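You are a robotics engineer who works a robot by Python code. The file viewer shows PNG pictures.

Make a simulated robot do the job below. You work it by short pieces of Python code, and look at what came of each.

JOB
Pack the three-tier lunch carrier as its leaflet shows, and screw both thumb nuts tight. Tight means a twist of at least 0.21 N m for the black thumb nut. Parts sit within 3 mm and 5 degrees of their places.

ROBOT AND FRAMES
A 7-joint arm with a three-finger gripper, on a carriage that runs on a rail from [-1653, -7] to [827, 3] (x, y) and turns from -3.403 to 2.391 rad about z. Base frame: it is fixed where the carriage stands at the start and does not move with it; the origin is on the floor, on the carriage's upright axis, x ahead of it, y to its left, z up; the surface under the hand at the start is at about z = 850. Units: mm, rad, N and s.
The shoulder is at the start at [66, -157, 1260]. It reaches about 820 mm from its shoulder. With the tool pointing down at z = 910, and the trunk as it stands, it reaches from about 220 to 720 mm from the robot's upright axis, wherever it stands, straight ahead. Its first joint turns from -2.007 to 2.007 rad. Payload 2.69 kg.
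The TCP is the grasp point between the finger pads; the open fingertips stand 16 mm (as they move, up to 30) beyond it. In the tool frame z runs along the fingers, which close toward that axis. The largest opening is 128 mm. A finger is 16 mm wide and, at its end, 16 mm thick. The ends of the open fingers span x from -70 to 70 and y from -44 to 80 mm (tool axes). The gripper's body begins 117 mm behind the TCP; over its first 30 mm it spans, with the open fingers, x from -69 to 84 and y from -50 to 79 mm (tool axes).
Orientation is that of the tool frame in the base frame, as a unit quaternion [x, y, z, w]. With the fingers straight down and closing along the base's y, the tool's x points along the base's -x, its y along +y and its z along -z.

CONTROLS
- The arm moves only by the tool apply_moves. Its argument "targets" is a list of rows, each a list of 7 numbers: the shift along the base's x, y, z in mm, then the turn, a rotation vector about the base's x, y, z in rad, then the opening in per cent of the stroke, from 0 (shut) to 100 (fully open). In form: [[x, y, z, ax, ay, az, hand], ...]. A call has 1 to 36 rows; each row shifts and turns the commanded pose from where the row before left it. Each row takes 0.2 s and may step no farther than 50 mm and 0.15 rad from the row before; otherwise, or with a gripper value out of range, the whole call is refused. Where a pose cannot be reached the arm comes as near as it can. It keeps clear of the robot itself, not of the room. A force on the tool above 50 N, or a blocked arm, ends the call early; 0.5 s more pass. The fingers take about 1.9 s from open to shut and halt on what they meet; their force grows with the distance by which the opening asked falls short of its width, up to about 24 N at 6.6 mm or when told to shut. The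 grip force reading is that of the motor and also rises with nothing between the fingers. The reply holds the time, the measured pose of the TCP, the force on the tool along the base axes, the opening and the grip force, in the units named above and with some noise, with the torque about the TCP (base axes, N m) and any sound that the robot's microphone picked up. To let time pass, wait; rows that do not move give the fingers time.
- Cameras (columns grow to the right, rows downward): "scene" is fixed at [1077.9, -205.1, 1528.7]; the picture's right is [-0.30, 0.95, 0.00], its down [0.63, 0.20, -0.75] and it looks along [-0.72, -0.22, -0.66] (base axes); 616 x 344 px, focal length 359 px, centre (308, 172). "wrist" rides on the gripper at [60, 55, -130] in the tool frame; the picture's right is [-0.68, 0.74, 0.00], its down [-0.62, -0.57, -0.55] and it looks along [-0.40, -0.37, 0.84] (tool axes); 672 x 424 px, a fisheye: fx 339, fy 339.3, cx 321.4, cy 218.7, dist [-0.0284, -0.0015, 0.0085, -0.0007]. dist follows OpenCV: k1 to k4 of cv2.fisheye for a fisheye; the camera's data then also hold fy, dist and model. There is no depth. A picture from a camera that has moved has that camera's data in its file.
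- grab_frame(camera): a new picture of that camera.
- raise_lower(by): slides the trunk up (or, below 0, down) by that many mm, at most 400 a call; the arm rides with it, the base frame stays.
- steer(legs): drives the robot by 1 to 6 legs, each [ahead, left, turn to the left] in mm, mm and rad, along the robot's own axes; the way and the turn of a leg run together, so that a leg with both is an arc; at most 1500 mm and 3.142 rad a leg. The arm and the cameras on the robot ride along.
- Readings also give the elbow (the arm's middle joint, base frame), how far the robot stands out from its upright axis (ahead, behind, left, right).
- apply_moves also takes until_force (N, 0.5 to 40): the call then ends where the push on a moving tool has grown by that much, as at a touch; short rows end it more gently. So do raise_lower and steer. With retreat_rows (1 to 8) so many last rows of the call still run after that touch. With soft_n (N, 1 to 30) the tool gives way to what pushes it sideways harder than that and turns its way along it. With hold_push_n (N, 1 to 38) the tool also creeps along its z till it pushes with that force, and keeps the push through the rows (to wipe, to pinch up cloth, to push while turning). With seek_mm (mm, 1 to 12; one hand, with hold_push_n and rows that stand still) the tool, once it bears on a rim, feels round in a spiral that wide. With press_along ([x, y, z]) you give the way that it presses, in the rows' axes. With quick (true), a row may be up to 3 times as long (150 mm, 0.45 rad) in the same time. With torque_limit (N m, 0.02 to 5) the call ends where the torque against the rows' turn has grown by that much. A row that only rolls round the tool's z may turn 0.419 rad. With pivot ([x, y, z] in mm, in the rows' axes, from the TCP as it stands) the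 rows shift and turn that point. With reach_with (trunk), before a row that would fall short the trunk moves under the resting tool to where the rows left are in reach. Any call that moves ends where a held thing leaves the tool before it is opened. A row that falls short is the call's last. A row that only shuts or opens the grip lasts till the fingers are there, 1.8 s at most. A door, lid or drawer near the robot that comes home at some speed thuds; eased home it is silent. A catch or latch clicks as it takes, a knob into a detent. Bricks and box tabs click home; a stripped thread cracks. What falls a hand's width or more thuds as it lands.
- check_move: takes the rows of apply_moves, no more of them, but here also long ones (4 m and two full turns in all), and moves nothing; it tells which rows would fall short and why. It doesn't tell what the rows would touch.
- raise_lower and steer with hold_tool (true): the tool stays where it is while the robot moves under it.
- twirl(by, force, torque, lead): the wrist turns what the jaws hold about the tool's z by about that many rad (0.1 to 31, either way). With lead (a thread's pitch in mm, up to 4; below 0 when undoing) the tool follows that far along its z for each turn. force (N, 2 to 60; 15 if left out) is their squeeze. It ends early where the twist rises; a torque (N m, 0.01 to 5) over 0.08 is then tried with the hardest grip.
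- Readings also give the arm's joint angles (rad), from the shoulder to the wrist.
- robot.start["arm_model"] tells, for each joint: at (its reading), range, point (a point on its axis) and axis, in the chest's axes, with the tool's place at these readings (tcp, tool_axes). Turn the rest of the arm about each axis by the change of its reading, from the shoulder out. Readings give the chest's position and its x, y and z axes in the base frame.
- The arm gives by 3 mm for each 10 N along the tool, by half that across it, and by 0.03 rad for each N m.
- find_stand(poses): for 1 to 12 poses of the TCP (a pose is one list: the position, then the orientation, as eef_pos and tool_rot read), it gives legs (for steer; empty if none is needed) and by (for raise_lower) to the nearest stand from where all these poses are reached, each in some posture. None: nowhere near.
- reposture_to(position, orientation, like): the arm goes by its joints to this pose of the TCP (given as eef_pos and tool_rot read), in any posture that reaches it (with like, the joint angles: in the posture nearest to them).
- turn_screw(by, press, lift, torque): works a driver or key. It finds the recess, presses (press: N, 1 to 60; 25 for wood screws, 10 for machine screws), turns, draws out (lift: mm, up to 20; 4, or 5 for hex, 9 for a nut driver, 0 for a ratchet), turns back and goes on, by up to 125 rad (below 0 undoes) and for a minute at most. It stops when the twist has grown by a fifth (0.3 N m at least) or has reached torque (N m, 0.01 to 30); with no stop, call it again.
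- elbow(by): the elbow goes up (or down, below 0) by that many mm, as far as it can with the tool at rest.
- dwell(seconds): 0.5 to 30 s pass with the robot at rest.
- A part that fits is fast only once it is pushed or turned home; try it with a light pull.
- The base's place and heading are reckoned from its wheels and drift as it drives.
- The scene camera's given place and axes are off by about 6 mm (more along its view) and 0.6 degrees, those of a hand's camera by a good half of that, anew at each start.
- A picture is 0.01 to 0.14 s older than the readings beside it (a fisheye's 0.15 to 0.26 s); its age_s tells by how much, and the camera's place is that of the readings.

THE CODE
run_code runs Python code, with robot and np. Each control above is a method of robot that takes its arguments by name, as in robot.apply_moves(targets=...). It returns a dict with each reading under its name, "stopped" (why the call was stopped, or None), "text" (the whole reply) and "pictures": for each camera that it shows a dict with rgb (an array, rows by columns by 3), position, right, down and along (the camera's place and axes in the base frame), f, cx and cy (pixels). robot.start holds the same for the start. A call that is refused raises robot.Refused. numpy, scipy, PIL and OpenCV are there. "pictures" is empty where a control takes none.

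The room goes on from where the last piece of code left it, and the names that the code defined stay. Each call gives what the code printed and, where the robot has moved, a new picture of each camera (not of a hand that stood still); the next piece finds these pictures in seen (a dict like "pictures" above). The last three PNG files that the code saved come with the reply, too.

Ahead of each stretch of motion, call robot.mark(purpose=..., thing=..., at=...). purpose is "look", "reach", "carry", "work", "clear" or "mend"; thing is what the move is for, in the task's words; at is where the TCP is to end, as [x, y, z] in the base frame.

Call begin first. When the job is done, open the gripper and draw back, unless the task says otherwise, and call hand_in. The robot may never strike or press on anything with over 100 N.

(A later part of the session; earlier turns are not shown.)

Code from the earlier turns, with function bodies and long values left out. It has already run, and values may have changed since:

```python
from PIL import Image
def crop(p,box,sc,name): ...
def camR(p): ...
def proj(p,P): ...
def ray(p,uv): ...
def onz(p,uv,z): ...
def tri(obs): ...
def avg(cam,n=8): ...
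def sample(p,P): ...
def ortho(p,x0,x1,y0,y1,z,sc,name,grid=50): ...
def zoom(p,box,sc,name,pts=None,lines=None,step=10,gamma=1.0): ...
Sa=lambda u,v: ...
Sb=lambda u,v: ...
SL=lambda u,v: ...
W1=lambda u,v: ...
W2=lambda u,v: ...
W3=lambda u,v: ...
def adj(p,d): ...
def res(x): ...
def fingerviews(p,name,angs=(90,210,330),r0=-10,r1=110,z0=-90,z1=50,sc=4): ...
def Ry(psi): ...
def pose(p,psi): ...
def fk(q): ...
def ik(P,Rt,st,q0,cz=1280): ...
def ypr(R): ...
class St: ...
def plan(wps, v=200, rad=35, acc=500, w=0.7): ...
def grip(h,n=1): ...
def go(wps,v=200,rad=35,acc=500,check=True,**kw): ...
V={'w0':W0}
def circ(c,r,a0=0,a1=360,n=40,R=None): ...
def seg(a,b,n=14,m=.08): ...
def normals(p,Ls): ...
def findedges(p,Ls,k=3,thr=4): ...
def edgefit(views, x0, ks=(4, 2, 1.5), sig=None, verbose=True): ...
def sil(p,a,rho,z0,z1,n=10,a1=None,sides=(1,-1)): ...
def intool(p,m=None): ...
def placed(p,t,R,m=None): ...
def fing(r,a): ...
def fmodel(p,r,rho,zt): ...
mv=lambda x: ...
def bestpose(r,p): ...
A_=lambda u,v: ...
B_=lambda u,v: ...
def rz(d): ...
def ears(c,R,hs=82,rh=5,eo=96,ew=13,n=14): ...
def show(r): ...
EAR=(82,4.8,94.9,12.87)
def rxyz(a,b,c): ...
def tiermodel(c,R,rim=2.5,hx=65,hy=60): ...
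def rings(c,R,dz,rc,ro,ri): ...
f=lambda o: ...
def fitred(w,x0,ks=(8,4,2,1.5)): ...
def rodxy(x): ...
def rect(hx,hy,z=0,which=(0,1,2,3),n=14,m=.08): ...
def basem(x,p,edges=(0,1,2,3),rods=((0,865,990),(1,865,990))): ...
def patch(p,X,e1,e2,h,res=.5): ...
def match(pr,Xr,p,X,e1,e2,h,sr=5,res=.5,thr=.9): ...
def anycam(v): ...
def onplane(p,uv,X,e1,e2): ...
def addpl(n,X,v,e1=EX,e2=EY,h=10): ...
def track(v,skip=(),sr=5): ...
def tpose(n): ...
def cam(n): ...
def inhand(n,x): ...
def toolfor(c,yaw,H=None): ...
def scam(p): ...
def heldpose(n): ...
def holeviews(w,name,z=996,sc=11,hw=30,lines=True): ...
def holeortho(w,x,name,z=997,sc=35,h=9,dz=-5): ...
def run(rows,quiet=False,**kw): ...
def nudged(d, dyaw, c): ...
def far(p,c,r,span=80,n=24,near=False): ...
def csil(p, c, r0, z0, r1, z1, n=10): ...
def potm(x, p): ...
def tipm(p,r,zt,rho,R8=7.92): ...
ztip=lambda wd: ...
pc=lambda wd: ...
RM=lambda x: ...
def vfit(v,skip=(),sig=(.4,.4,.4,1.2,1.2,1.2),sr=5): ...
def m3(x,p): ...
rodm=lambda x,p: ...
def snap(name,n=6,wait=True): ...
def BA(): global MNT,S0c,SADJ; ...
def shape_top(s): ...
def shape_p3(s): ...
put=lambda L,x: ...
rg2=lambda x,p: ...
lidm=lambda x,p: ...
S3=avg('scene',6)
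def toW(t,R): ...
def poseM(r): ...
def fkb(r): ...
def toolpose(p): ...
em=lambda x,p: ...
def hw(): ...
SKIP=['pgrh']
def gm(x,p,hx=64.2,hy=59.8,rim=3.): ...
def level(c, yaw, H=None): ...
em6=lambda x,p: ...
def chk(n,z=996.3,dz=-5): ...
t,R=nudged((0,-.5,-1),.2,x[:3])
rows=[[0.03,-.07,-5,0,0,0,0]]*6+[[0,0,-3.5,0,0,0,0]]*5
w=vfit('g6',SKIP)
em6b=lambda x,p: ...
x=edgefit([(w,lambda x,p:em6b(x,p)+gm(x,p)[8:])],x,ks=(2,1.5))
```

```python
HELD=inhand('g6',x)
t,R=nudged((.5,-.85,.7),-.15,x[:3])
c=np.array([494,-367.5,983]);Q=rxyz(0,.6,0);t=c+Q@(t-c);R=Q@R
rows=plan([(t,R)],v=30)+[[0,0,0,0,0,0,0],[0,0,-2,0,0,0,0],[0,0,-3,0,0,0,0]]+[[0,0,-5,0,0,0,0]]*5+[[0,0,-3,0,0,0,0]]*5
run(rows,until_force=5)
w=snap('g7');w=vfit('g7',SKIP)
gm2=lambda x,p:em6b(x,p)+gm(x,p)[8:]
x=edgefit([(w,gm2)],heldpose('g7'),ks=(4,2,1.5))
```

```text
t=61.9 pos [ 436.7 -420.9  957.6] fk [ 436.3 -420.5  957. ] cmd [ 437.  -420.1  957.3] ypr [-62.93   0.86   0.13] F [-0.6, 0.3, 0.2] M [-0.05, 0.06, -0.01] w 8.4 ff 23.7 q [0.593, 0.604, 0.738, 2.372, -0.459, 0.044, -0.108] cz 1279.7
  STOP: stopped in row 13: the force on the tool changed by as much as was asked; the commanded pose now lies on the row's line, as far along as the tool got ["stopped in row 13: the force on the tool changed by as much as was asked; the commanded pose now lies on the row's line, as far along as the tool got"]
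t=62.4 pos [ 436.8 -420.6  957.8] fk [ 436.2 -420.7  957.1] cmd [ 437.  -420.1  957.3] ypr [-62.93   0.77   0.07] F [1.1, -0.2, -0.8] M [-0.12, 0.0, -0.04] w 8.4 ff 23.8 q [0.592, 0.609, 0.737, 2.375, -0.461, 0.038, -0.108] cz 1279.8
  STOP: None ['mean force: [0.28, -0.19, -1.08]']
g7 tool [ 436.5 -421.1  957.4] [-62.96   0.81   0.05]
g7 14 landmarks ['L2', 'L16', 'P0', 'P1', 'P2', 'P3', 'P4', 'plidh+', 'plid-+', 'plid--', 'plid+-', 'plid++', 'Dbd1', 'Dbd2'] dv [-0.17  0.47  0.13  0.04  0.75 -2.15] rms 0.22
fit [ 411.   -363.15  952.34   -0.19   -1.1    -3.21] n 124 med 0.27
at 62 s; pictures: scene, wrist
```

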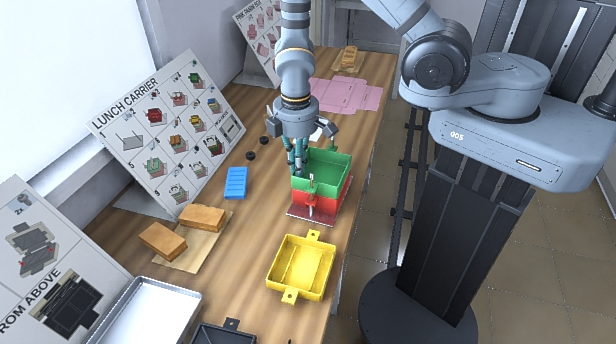

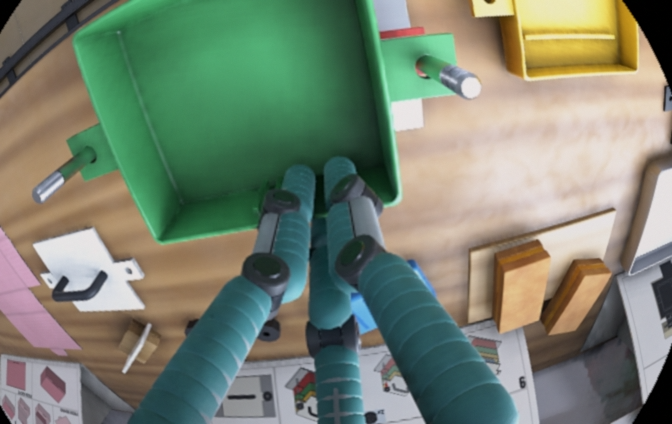

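```python
robot.mark(purpose='clear',thing='green tier',at=[437,-420,1000])
run([[.3,0,-1,0,0,0,0],[0,0,0,0,0,0,17]])
w=snap('g8');w=vfit('g8',SKIP)
x=edgefit([(w,gm2)],[412,-363,950.7,0,0,-3.2],ks=(4,2,1.5));XG=x
rodm2=lambda x,p:sum([sil(p,q,3.95,963,978,10) for q in rodxy(x)],[])+[circ(np.r_[q,x[2]],3.0,n=20) for q in rodxy(x)]
xr=edgefit([(w,rodm2)],[412,-362.8,996.5,-3.3],ks=(3,2))
def boxedges(p,c,R,h,n=12,m=.08,only=None):
    # visible edges of a box with centre c, axes R, half sizes h; keys like 'x+y-'
    o=R.T@(np.asarray(p['position'])-c);L={}
    for i,j,k in((0,1,2),(0,2,1),(1,2,0)):
        for si in(1,-1):
            for sj in(1,-1):
                key='xyz'[i]+'+-'[si<0]+'xyz'[j]+'+-'[sj<0]
                if (key in only) if only is not None else (o[i]*si>h[i] or o[j]*sj>h[j]):
                    a=np.zeros(3);a[i]=si*h[i];a[j]=sj*h[j];b=a.copy();a[k]=-h[k];b[k]=h[k];L[key]=seg(a,b,n if h[k]>6 else 4,m if h[k]>6 else .25)@R.T+c
    return L
def divbox(x): return np.r_[x[:2],x[2]-x[6]/2],rz(x[3]),np.array([x[4],x[5],x[6]])/2
xd=np.array([122.5,-615.5,891,35,113,5.5,35])
ims=[]
for n in('p2','w0','q6','g8','r2','p4'):
    p=cam(n);u,v=np.round(proj(p,xd[:3]-[0,0,15])).astype(int);ims.append(zoom(p,(u-52,v-52,u+52,v+52),4.5,None,lines=list(boxedges(p,*divbox(xd)).values()),step=20))
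Image.fromarray(np.vstack([np.hstack(ims[:3]),np.hstack(ims[3:])])).save('a.png')
```

```text
t=63.3 pos [ 436.9 -420.5  955.3] fk [ 436.6 -419.6  955.4] cmd [ 437.3 -420.1  956.3] ypr [-62.93   0.77   0.07] F [-0.3, -0.2, -0.2] M [-0.02, 0.01, -0.01] w 22.3 ff 0.1 q [0.564, 0.648, 0.745, 2.367, -0.476, 0.038, -0.103] cz 1279.8
t=63.8 pos [ 437.  -420.6  955.3] fk [ 436.9 -420.   955.4] cmd [ 437.3 -420.1  956.3] ypr [-62.93   0.77   0.07] F [0.8, -0.2, -0.8] M [-0.01, -0.01, 0.03] w 22.3 ff 0.1 q [0.565, 0.646, 0.745, 2.367, -0.475, 0.037, -0.103] cz 1279.8
  STOP: None ['mean force: [-0.09, -0.24, 0.18]']
g8 tool [ 436.7 -420.2  955.4] [-62.98   0.83   0.02]
g8 17 landmarks ['L2', 'L4', 'L15', 'L16', 'P0', 'P1', 'P2', 'P3', 'P4', 'plidh+', 'plid-+', 'plid--', 'plid+-', 'plid++', 'pnut2', 'B+-', 'Dbd2'] dv [ 0.5   0.38  0.14  0.4  -0.57 -0.83] rms 0.3
fit [ 411.08 -362.9   951.85   -0.05   -1.11   -2.99] n 125 med 0.37
fit [ 412.69 -363.06  996.27   -3.36] n 79 med 0.21
at 64 s; pictures: scene, wrist, a.png
```

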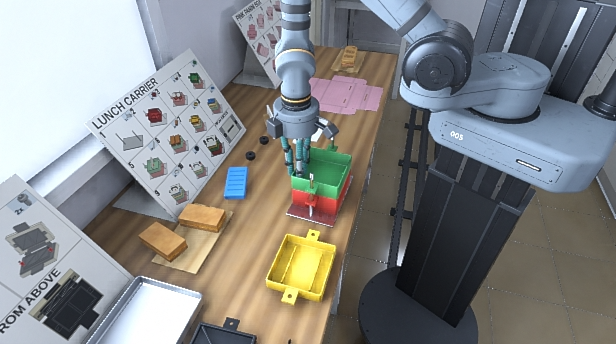

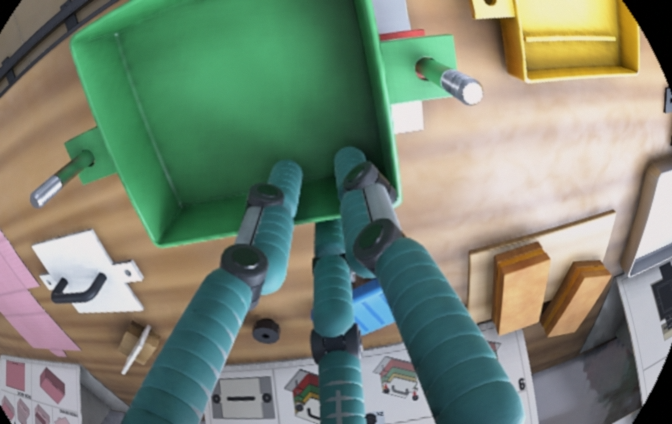

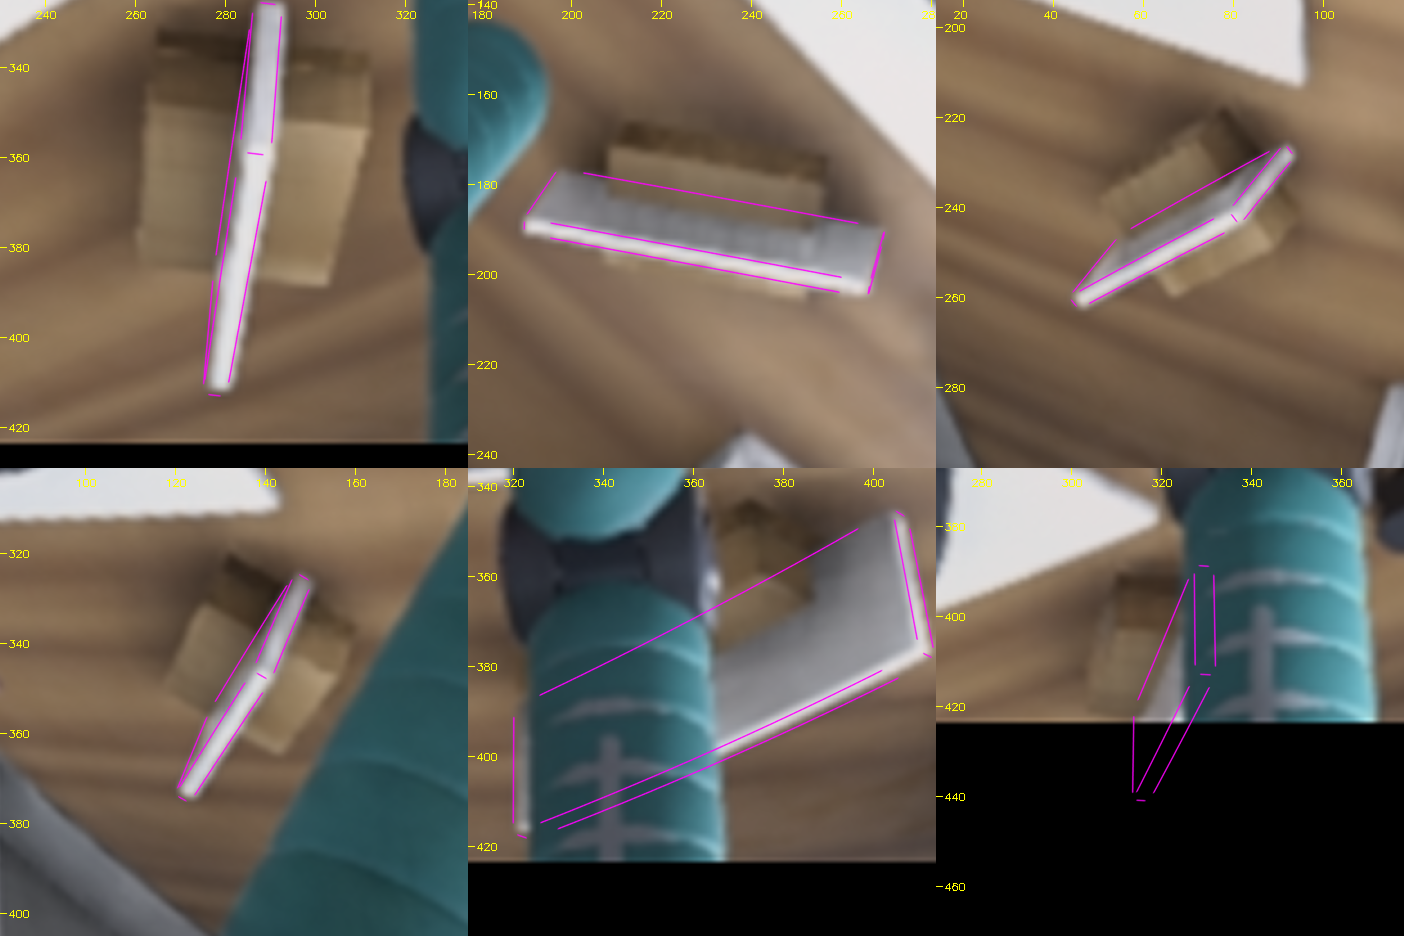

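```python
S4=scam(avg('scene',10))
Image.fromarray(np.hstack([zoom(S4,(280,140,360,230),9,None),zoom(scam(S3),(280,140,360,230),9,None)])).save('a.png')
ims=[]
for n,c in(('q2',(600,-430,865)),('q3',(584,-342,862)),('p5',(570,-460,868))):
    p=cam(n);u,v=np.round(proj(p,np.array(c,float))).astype(int);ims.append(zoom(p,(u-40,v-75,u+40,v+75),6,None,step=20,gamma=.7))
Image.fromarray(np.hstack(ims)).save('b.png')
zoom(w,(30,0,500,260),3.1,'c.png',lines=gm2(XG,w))
for n in('g2','g3','g5','g6','g7','g8'):
    p=intool(V[n]);H=inhand('g7',XG) if n in('g7','g8') else HELD
    xx=edgefit([(cam(n),gm2)],heldpose(n) if n!='g8' else XG,ks=(4,2,1.5));print(n,ypr(tpose(n)[1]))
```

```text
fit [ 613.27 -463.58 1024.79    0.42   -0.25   -0.53] n 123 med 0.12
g2 [-60.52   0.09   0.09]
fit [ 412.45 -363.95 1005.11    0.26   -0.03   -3.53] n 122 med 0.11
g3 [-63.36   0.35   0.11]
fit [ 411.97 -362.37  988.06   -0.06   -0.25   -3.21] n 125 med 0.13
g5 [-62.95   0.25  -0.  ]
fit [ 411.13 -362.22  984.35   -0.11   -1.65   -2.98] n 127 med 0.29
g6 [-62.81   0.29  -0.02]
fit [ 411.   -363.15  952.34   -0.19   -1.1    -3.21] n 124 med 0.27
g7 [-63.08   0.85   0.05]
fit [ 411.11 -362.9   951.91   -0.22   -1.08   -2.96] n 126 med 0.32
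g8 [-63.03   0.8    0.04]
at 64 s; pictures: a.png, b.png, c.png
```

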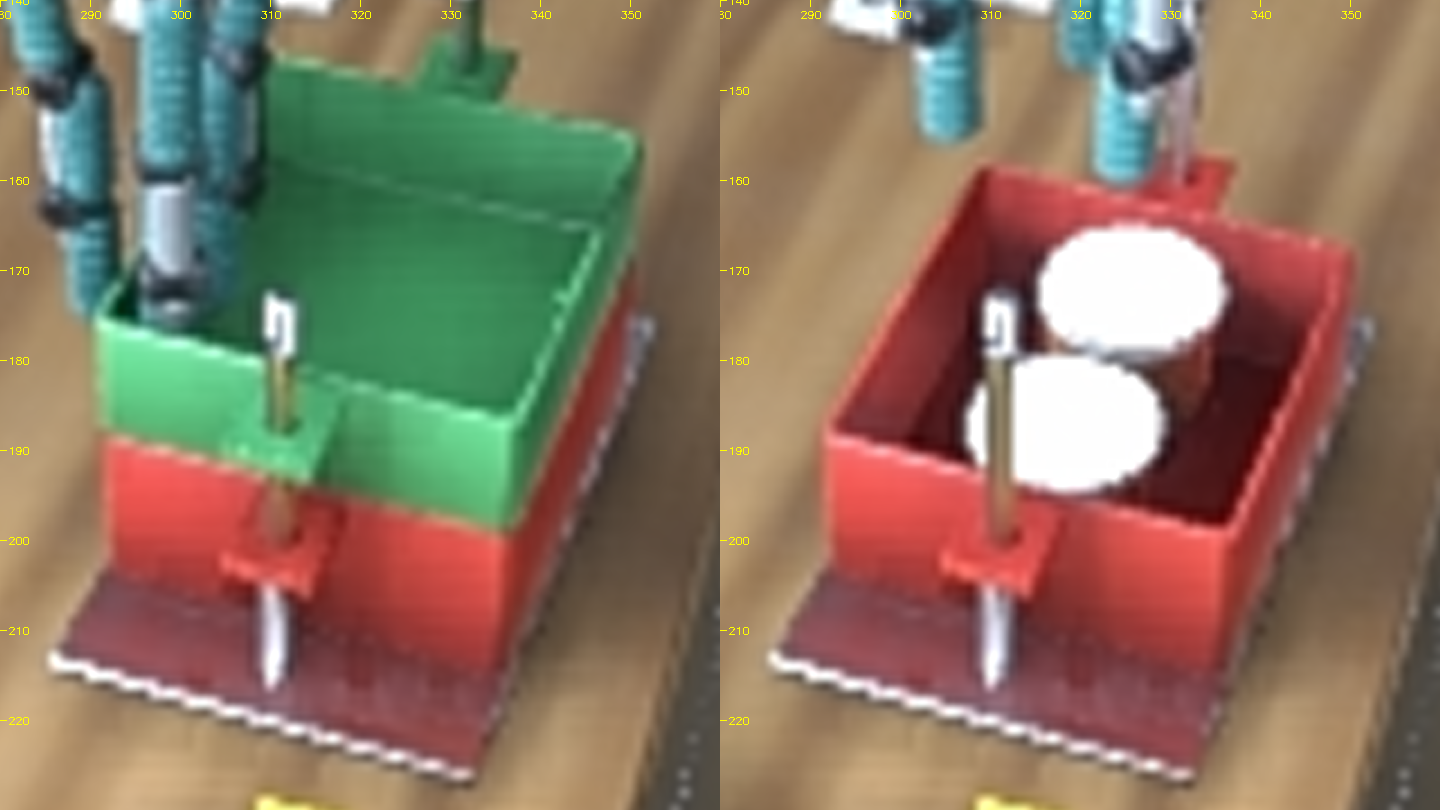

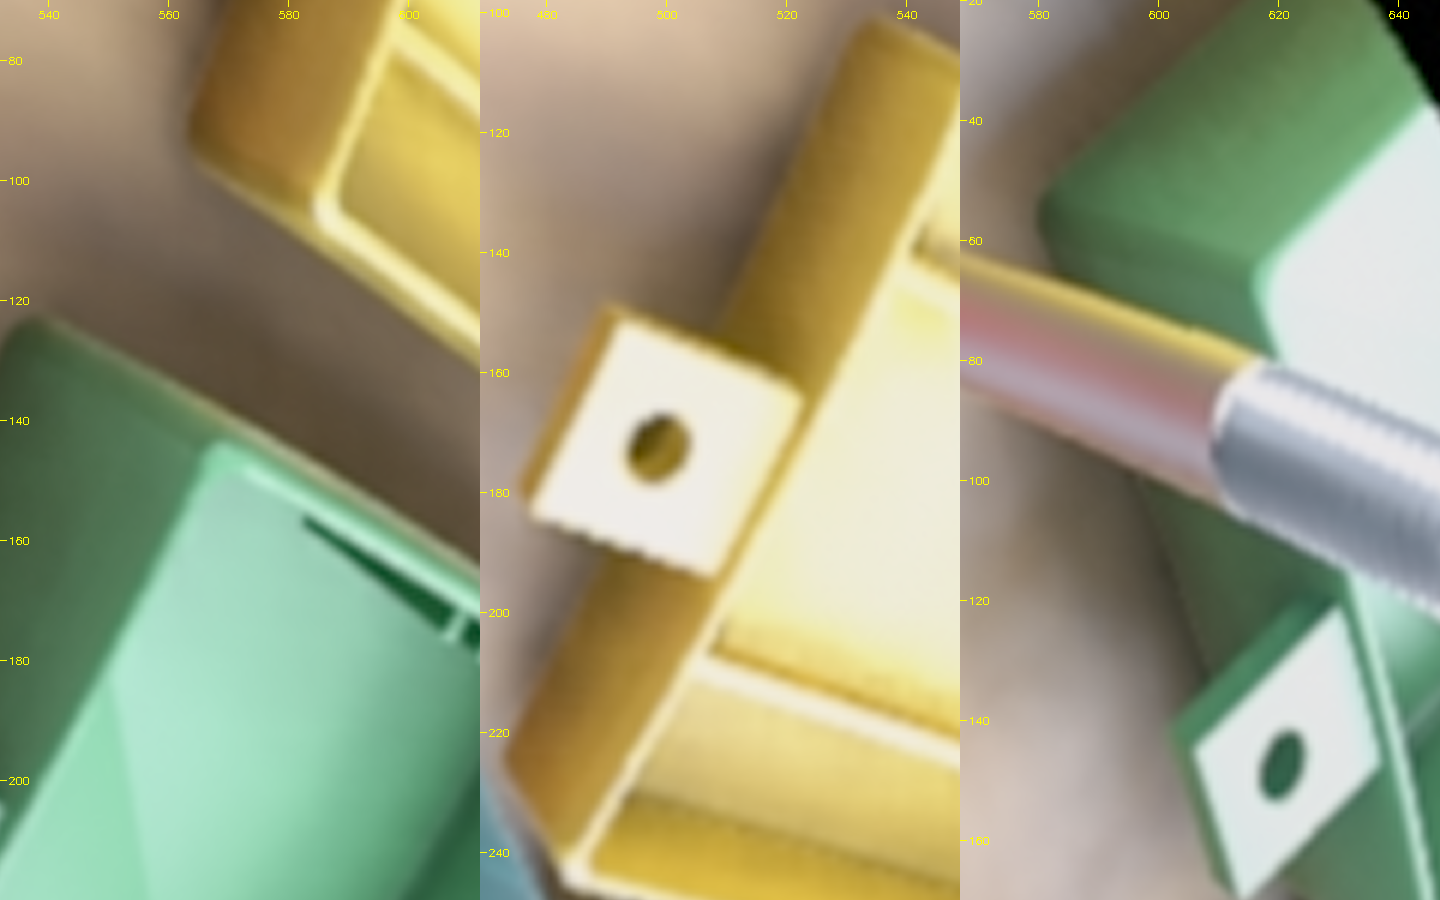

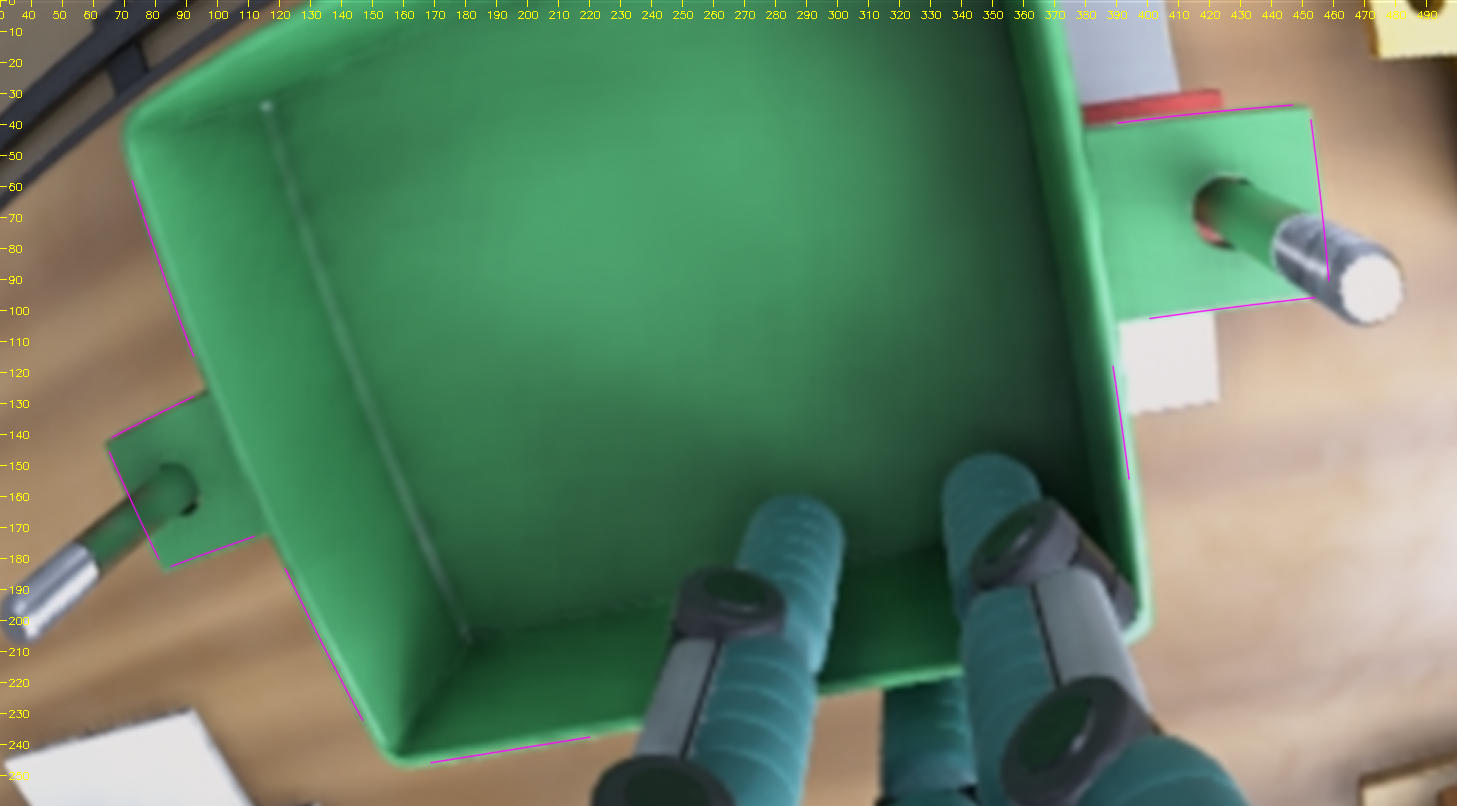

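```python
em4b=lambda x,p:[l for i,l in enumerate(ears(x[:3],rz(x[3]),*EAR)) if i not in(0,4)]
XG=edgefit([(w,em4b)],[412,-363,951,-3.2],ks=(3,2,1.5))
def dm(keys): return lambda x,p:list(boxedges(p,*divbox(x),only=keys).values())
xd=edgefit([(cam('p2'),dm(['y-z+','x+y-','x+z-','x-z+'])),(cam('w0'),dm(['y-z+','y+z+','x-y+','x+y+'])),(cam('q6'),dm(['y-z+','x+y-','x+z-','x-z+'])),(cam('g8'),dm(['y-z+','x+y-','x+z-','x-z+'])),(cam('g1'),dm(['y+z+','x+y+']))],xd,ks=(2.5,2,1.5),sig=[3,3,3,3,3,1,3])
robot.mark(purpose='reach',thing='divider',at=[124.6,-618.2,904])
go([((437.3,-420.1,1003),-63.3,18),((400,-445,1003),-65,24),((135,-612,965),-84,27),((124.6,-618.2,938),-85,27)],v=190,rad=25)
w=snap('d1');w=vfit('d1',SKIP)
zoom(w,(170,40,480,330),4.4,'a.png',lines=list(boxedges(w,*divbox(xd)).values()))
```

```text
fit [ 412.03 -363.08  951.39   -3.13] n 81 med 0.23
fit [ 123.02 -616.07  889.26   35.2   113.14    5.64   33.56] n 151 med 0.1
t=67.2 pos [ 124.2 -618.4  938.1] fk [ 124.9 -618.8  937.5] cmd [ 124.6 -618.2  938. ] ypr [-84.89   0.1    0.4 ] F [-0.1, 0.2, 0.1] M [0.0, 0.0, -0.01] w 34.5 ff 0.1 q [1.422, 0.141, 1.276, 0.941, -0.297, 1.089, -0.822] cz 1279.8
t=67.7 pos [ 123.4 -618.6  937.9] fk [ 124.3 -619.2  937.8] cmd [ 124.6 -618.2  938. ] ypr [-85.06   0.09   0.24] F [0.3, -0.2, 0.2] M [-0.02, 0.02, -0.04] w 34.5 ff 0.0 q [1.421, 0.143, 1.274, 0.944, -0.295, 1.084, -0.822] cz 1279.8
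  STOP: None ['mean force: [-0.34, -0.05, 0.29]']
d1 tool [ 124.  -619.4  937.9] [-85.     0.06   0.2 ]
d1 11 landmarks ['L2', 'L15', 'L16', 'L17', 'L18', 'P0', 'P1', 'P3', 'plidh-', 'plid--', 'pnut1'] dv [-0.16  0.9  -0.46  0.28 -0.38  0.28] rms 0.31
at 68 s; pictures: scene, wrist, a.png
```

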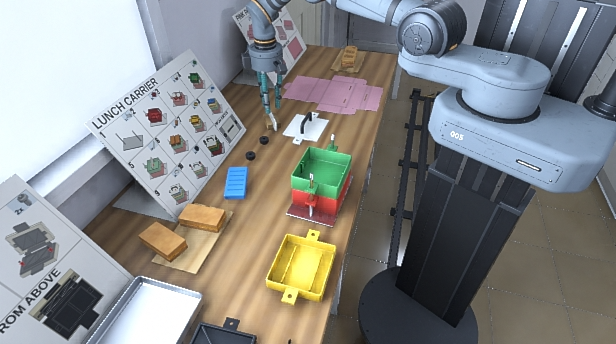

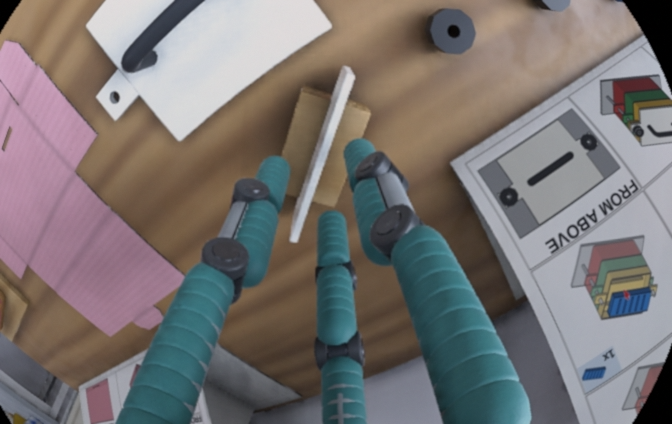

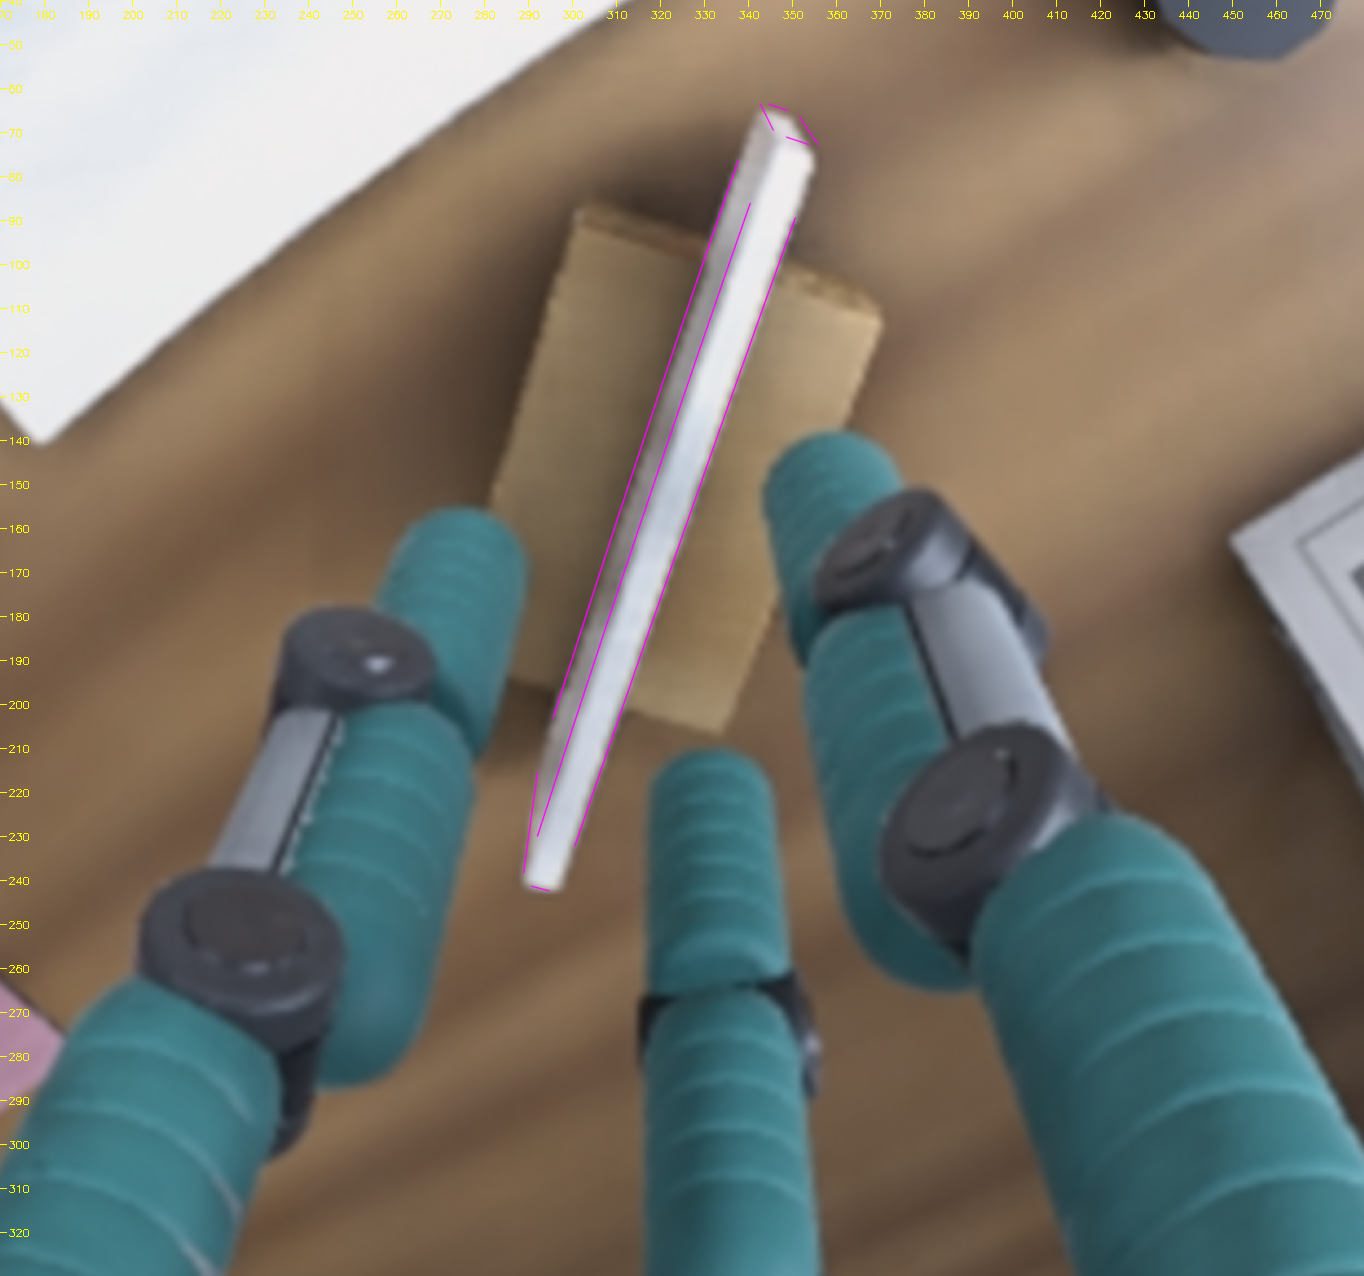

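```python
Z=lambda u,v:np.array([170+u/4.4,40+v/4.4])
p=cam('p2');u,v=np.round(proj(p,np.array([122.5,-615.5,876]))).astype(int);Zp=lambda a,b:np.array([u-52+a/4.5,v-52+b/4.5])
print(tri([(w,Z(722,736)),(p,Zp(329,286))]),tri([(w,Z(884,324)),(p,Zp(369,129))]))
xd=edgefit([(w,dm(['y-z+','y+z+','x+z-','x-z+','x+y-'])),(cam('p2'),dm(['y-z+','x+y-','x+z-','x-z+'])),(cam('w0'),dm(['y-z+','x-y+','x+y+'])),(cam('q6'),dm(['y-z+','x+y-','x+z-','x-z+'])),(cam('g8'),dm(['y-z+','x+y-','x+z-','x-z+']))],xd,ks=(2,1.5),sig=[3,3,3,3,3,1,3])
t,R=tpose('d1');print(rz(xd[3]).T@(xd[:3]-t))
def nutm(x,p): return [circ(x[:3],x[3],n=24),far(p,x[:3],x[4],90)]
xn1=edgefit([(cam(n),nutm) for n in('d1','w0','q2','g0','p3')],[234.8,-598.7,868,4,14.5],ks=(2,1.5))
zoom(w,(415,0,490,65),12,'a.png',lines=nutm(xn1,w))
zoom(cam('q2'),(40,195,175,290),9,'b.png',lines=nutm(xn1,cam('q2'))+[circ(np.r_[xn1[:2],850],xn1[4])],gamma=.7)
```

```text
(array([ 106.83903579, -655.03091338,  867.80724481]), [array([0.6, 0.3]), array([-0.5, -0.1])]) (array([ 163.43154354, -615.01390883,  867.53182811]), [array([0.1, 0. ]), array([-0.1, -0. ])])
fit [ 122.55 -616.73  889.18   35.12  112.02    4.93   34.5 ] n 182 med 0.13
[ -0.03435666   2.14090412 -48.23648701]
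fit [ 235.41 -599.39  866.45    3.82   14.39] n 240 med 0.15
at 68 s; pictures: a.png, b.png
```

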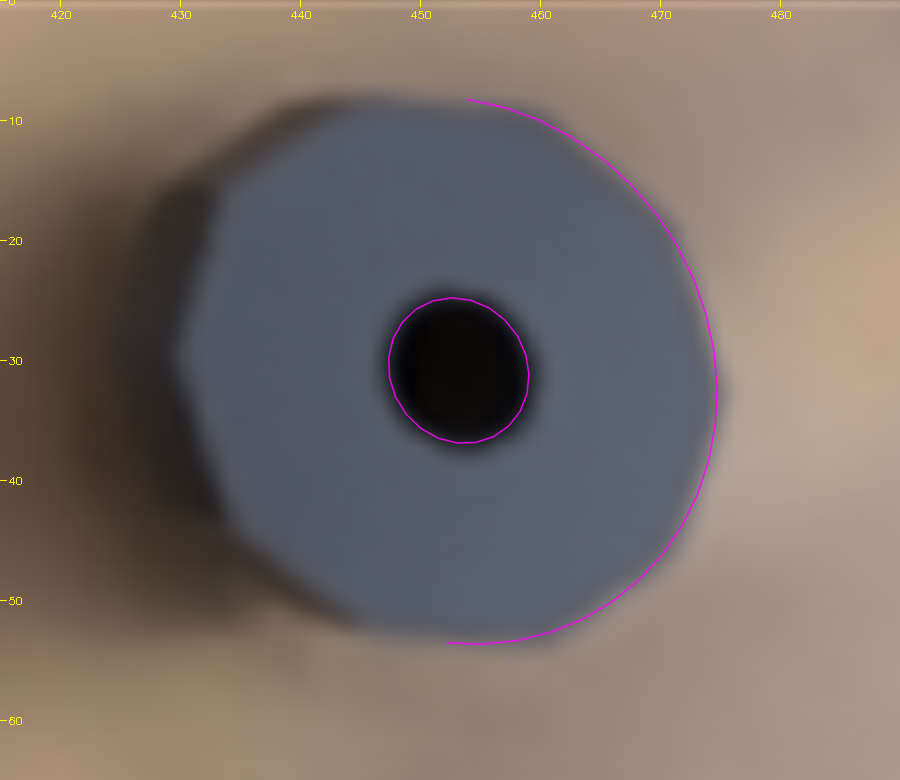

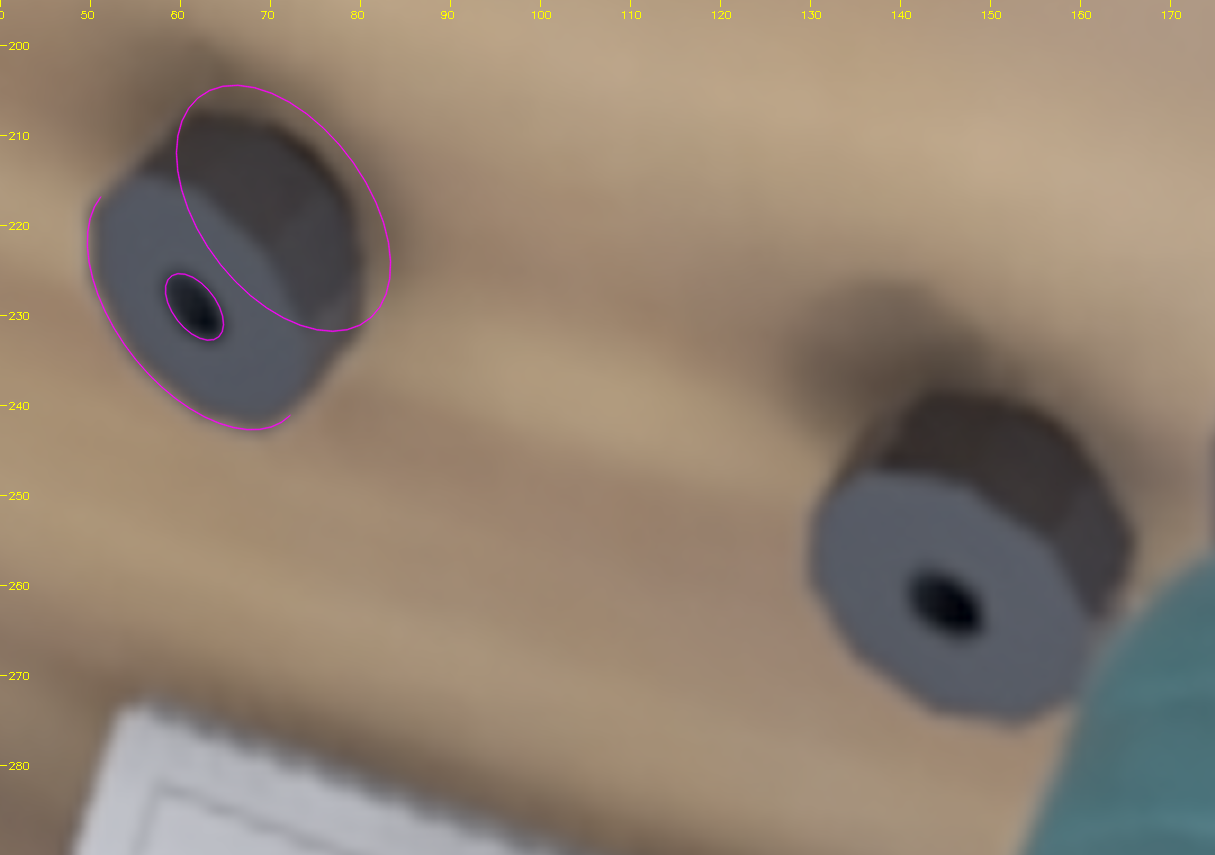

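```python
go([((125.3,-619.3,922),-84.9),((125.3,-619.3,902),)],v=70)
grip(0)
robot.mark(purpose='carry',thing='divider',at=[415.5,-363.3,965])
go([((125.3,-619.3,930),)],v=70)
w=snap('d2');t,R=tpose('d2')
def dm6(keys): return lambda x,p:list(boxedges(p,x[:3]+rxyz(*x[3:6])@[0,0,-17.25],rxyz(*x[3:6]),np.array([56,2.5,17.25]),only=keys).values())
x0=np.r_[t+rz(35.1)@[0,3.5,-13],0,0,35.1]
zoom(w,(220,50,420,300),5,'a.png',lines=dm6(None)(x0,w))
```

```text
t=68.9 pos [ 125.1 -620.   900.9] fk [ 125.1 -620.1  901.9] cmd [ 125.3 -619.3  902. ] ypr [-84.89   0.1    0.4 ] F [0.4, -0.2, 0.3] M [0.02, -0.02, -0.02] w 34.5 ff 0.1 q [1.424, 0.136, 1.379, 0.867, -0.286, 1.051, -0.808] cz 1279.8
t=69.8 pos [ 125.1 -619.9  900.9] fk [ 125.1 -620.1  901.9] cmd [ 125.3 -619.3  902. ] ypr [-85.06   0.1    0.4 ] F [-0.4, -0.3, 0.5] M [-0.02, 0.01, -0.01] w 10.4 ff 24.3 q [1.424, 0.136, 1.379, 0.867, -0.286, 1.051, -0.808] cz 1279.8
  STOP: None ['mean force: [-0.09, 0.19, -0.03]']
t=70.9 pos [ 125.3 -619.8  930.5] fk [ 126.1 -620.   929.4] cmd [ 125.3 -619.3  930. ] ypr [-85.06   0.1    0.4 ] F [0.6, 0.1, -0.7] M [0.0, 0.0, -0.03] w 10.4 ff 23.7 q [1.415, 0.147, 1.299, 0.925, -0.293, 1.079, -0.819] cz 1279.8
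t=71.4 pos [ 125.2 -619.8  930.2] fk [ 124.5 -619.8  929.4] cmd [ 125.3 -619.3  930. ] ypr [-85.06   0.09   0.24] F [-0.1, 0.3, 0.7] M [-0.03, 0.01, -0.02] w 10.4 ff 23.7 q [1.417, 0.147, 1.299, 0.925, -0.293, 1.077, -0.819] cz 1279.8
  STOP: None ['mean force: [0.2, -0.02, -0.29]']
d2 tool [ 124.5 -620.2  929.5] [-84.96   0.05   0.21]
at 71 s; pictures: scene, wrist, a.png
```

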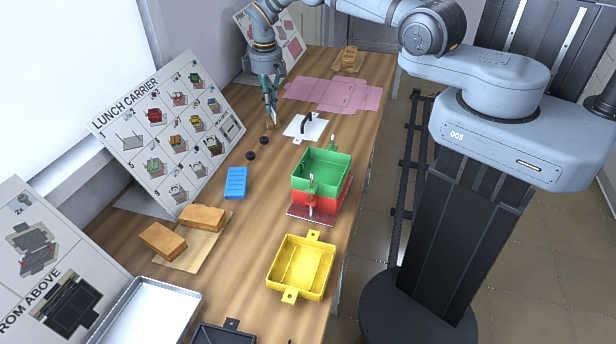

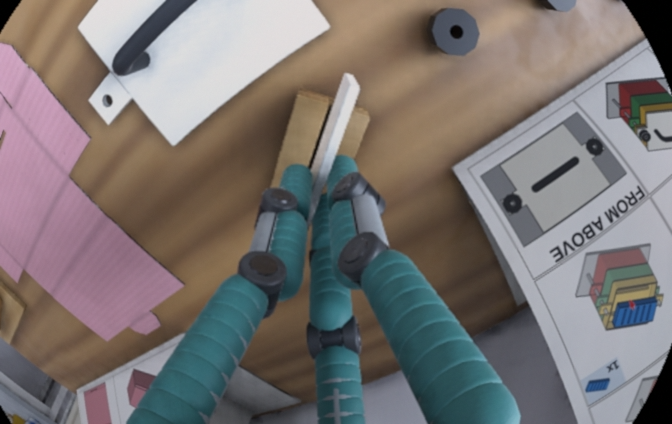

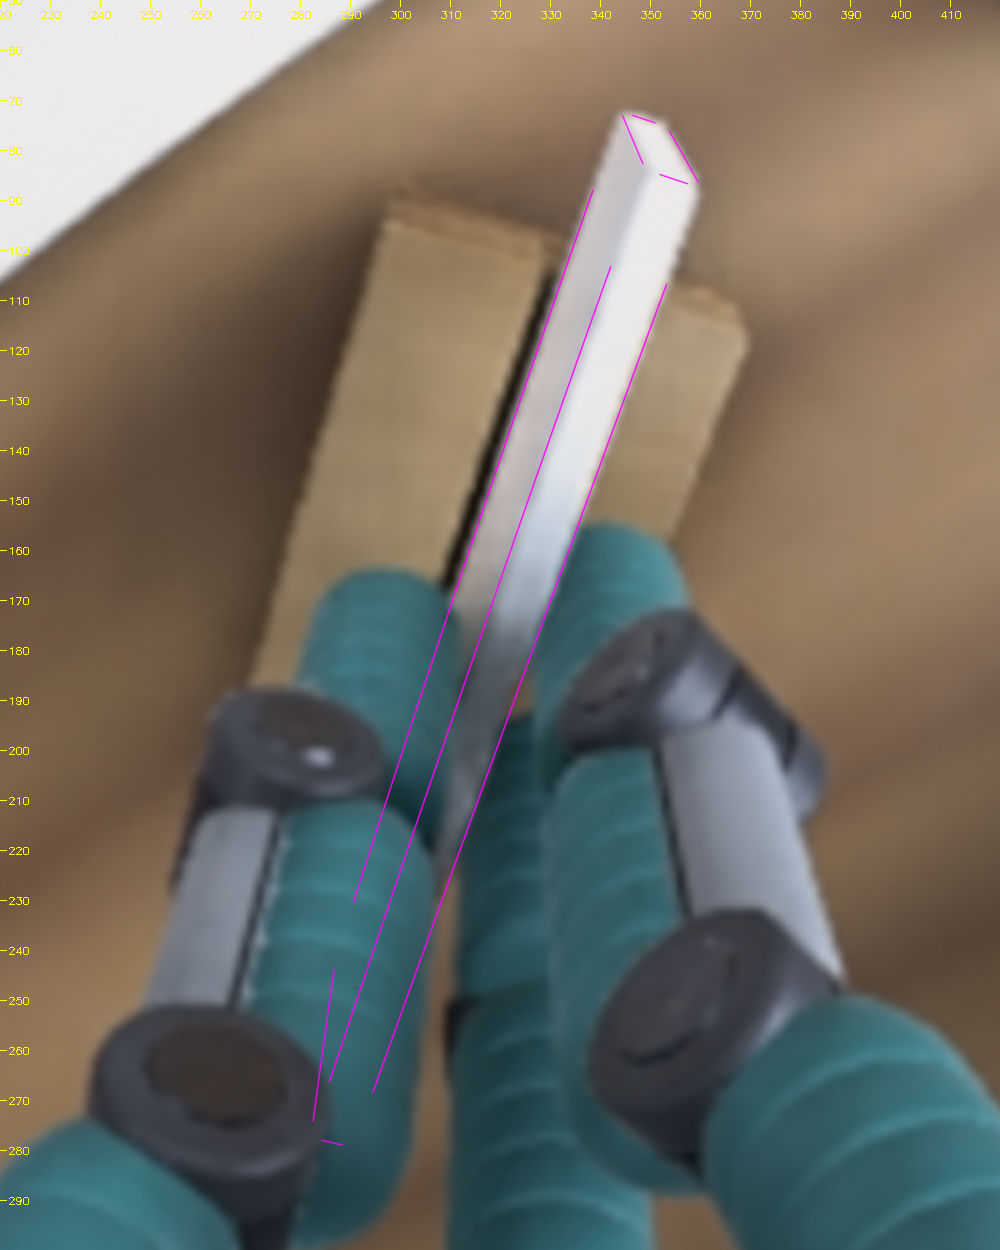

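```python
def dnear(x,p):
    L=[seg((5,-2.5,0),(54,-2.5,0)),seg((5,2.5,-34.5),(54,2.5,-34.5)),seg((56,-2.5,0),(56,-2.5,-34.5),8,.15),seg((56,-2.5,-34.5),(56,2.5,-34.5),6,.25)]
    return [l@rxyz(*x[3:6]).T+x[:3] for l in L]
x0[2]=t[2]-12.5
x=edgefit([(w,dnear)],x0,ks=(2,1.5),sig=[1,1,.1,.1,.1,.2]);HELD=inhand('d2',x);print(HELD[0],rz(x[5]).T@(x[:3]-t))
t,R=level(np.r_[XG[:2],993],XG[3]+90);print(t,ypr(R))
go([((160,-598,975),-80),((405,-460,1016),-40),((t[0],t[1],1016),R),(t,R)],v=170,rad=40)
w=snap('d3');w=vfit('d3',SKIP)
def ribs(zt=-5): 
    return [np.array([(a*3.4,s*57.5,zt),(a*3.4,s*52.5,zt),(a*5.4,s*52.5,zt),(a*5.4,s*57.5,zt)]) for a in(1,-1) for s in(1,-1)]
zoom(w,(130,0,520,330),3.7,'a.png',lines=put(ribs(),XG)+em4b(XG,w))
zoom(w,(315,45,385,115),16,'b.png',lines=put(ribs(),XG))
```

```text
fit [ 122.44 -617.04  917.05    0.1    -0.06   35.01] n 48 med 0.12
[ 3.26879528 -1.74828064 12.50612179] [  0.13636283   3.74972892 -12.49261895]
[ 415.72591271 -363.40490083 1005.50612179] [-33.11   0.    -0.  ]
t=75.4 pos [ 415.4 -365.6 1005.9] fk [ 415.7 -365.  1005.2] cmd [ 415.7 -363.4 1005.5] ypr [-32.99   0.39  -0.12] F [0.2, -0.7, -0.7] M [0.0, -0.03, -0.02] w 9.9 ff 23.6 q [0.456, 0.944, 0.508, 2.553, -0.084, 0.091, -1.237] cz 1280.7
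t=75.9 pos [ 415.3 -365.3 1006. ] fk [ 415.6 -364.9 1005.2] cmd [ 415.7 -363.4 1005.5] ypr [-32.99   0.39  -0.12] F [0.1, 0.7, -0.3] M [0.02, -0.03, -0.02] w 9.9 ff 23.8 q [0.456, 0.944, 0.508, 2.553, -0.082, 0.091, -1.236] cz 1280.6
  STOP: None ['mean force: [-0.05, 0.01, -0.14]']
d3 tool [ 415.8 -365.1 1005.5] [-33.03   0.3   -0.06]
d3 15 landmarks ['L3', 'L4', 'L15', 'plidh-', 'plidh+', 'plid-+', 'plid--', 'plid+-', 'plid++', 'pyeh-', 'pnut1', 'pnut2', 'B++', 'Ktab', 'pyeh+'] dv [ 0.11  0.97  0.1   0.01 -0.64  0.18] rms 0.16
at 76 s; pictures: scene, wrist, a.png, b.png
```

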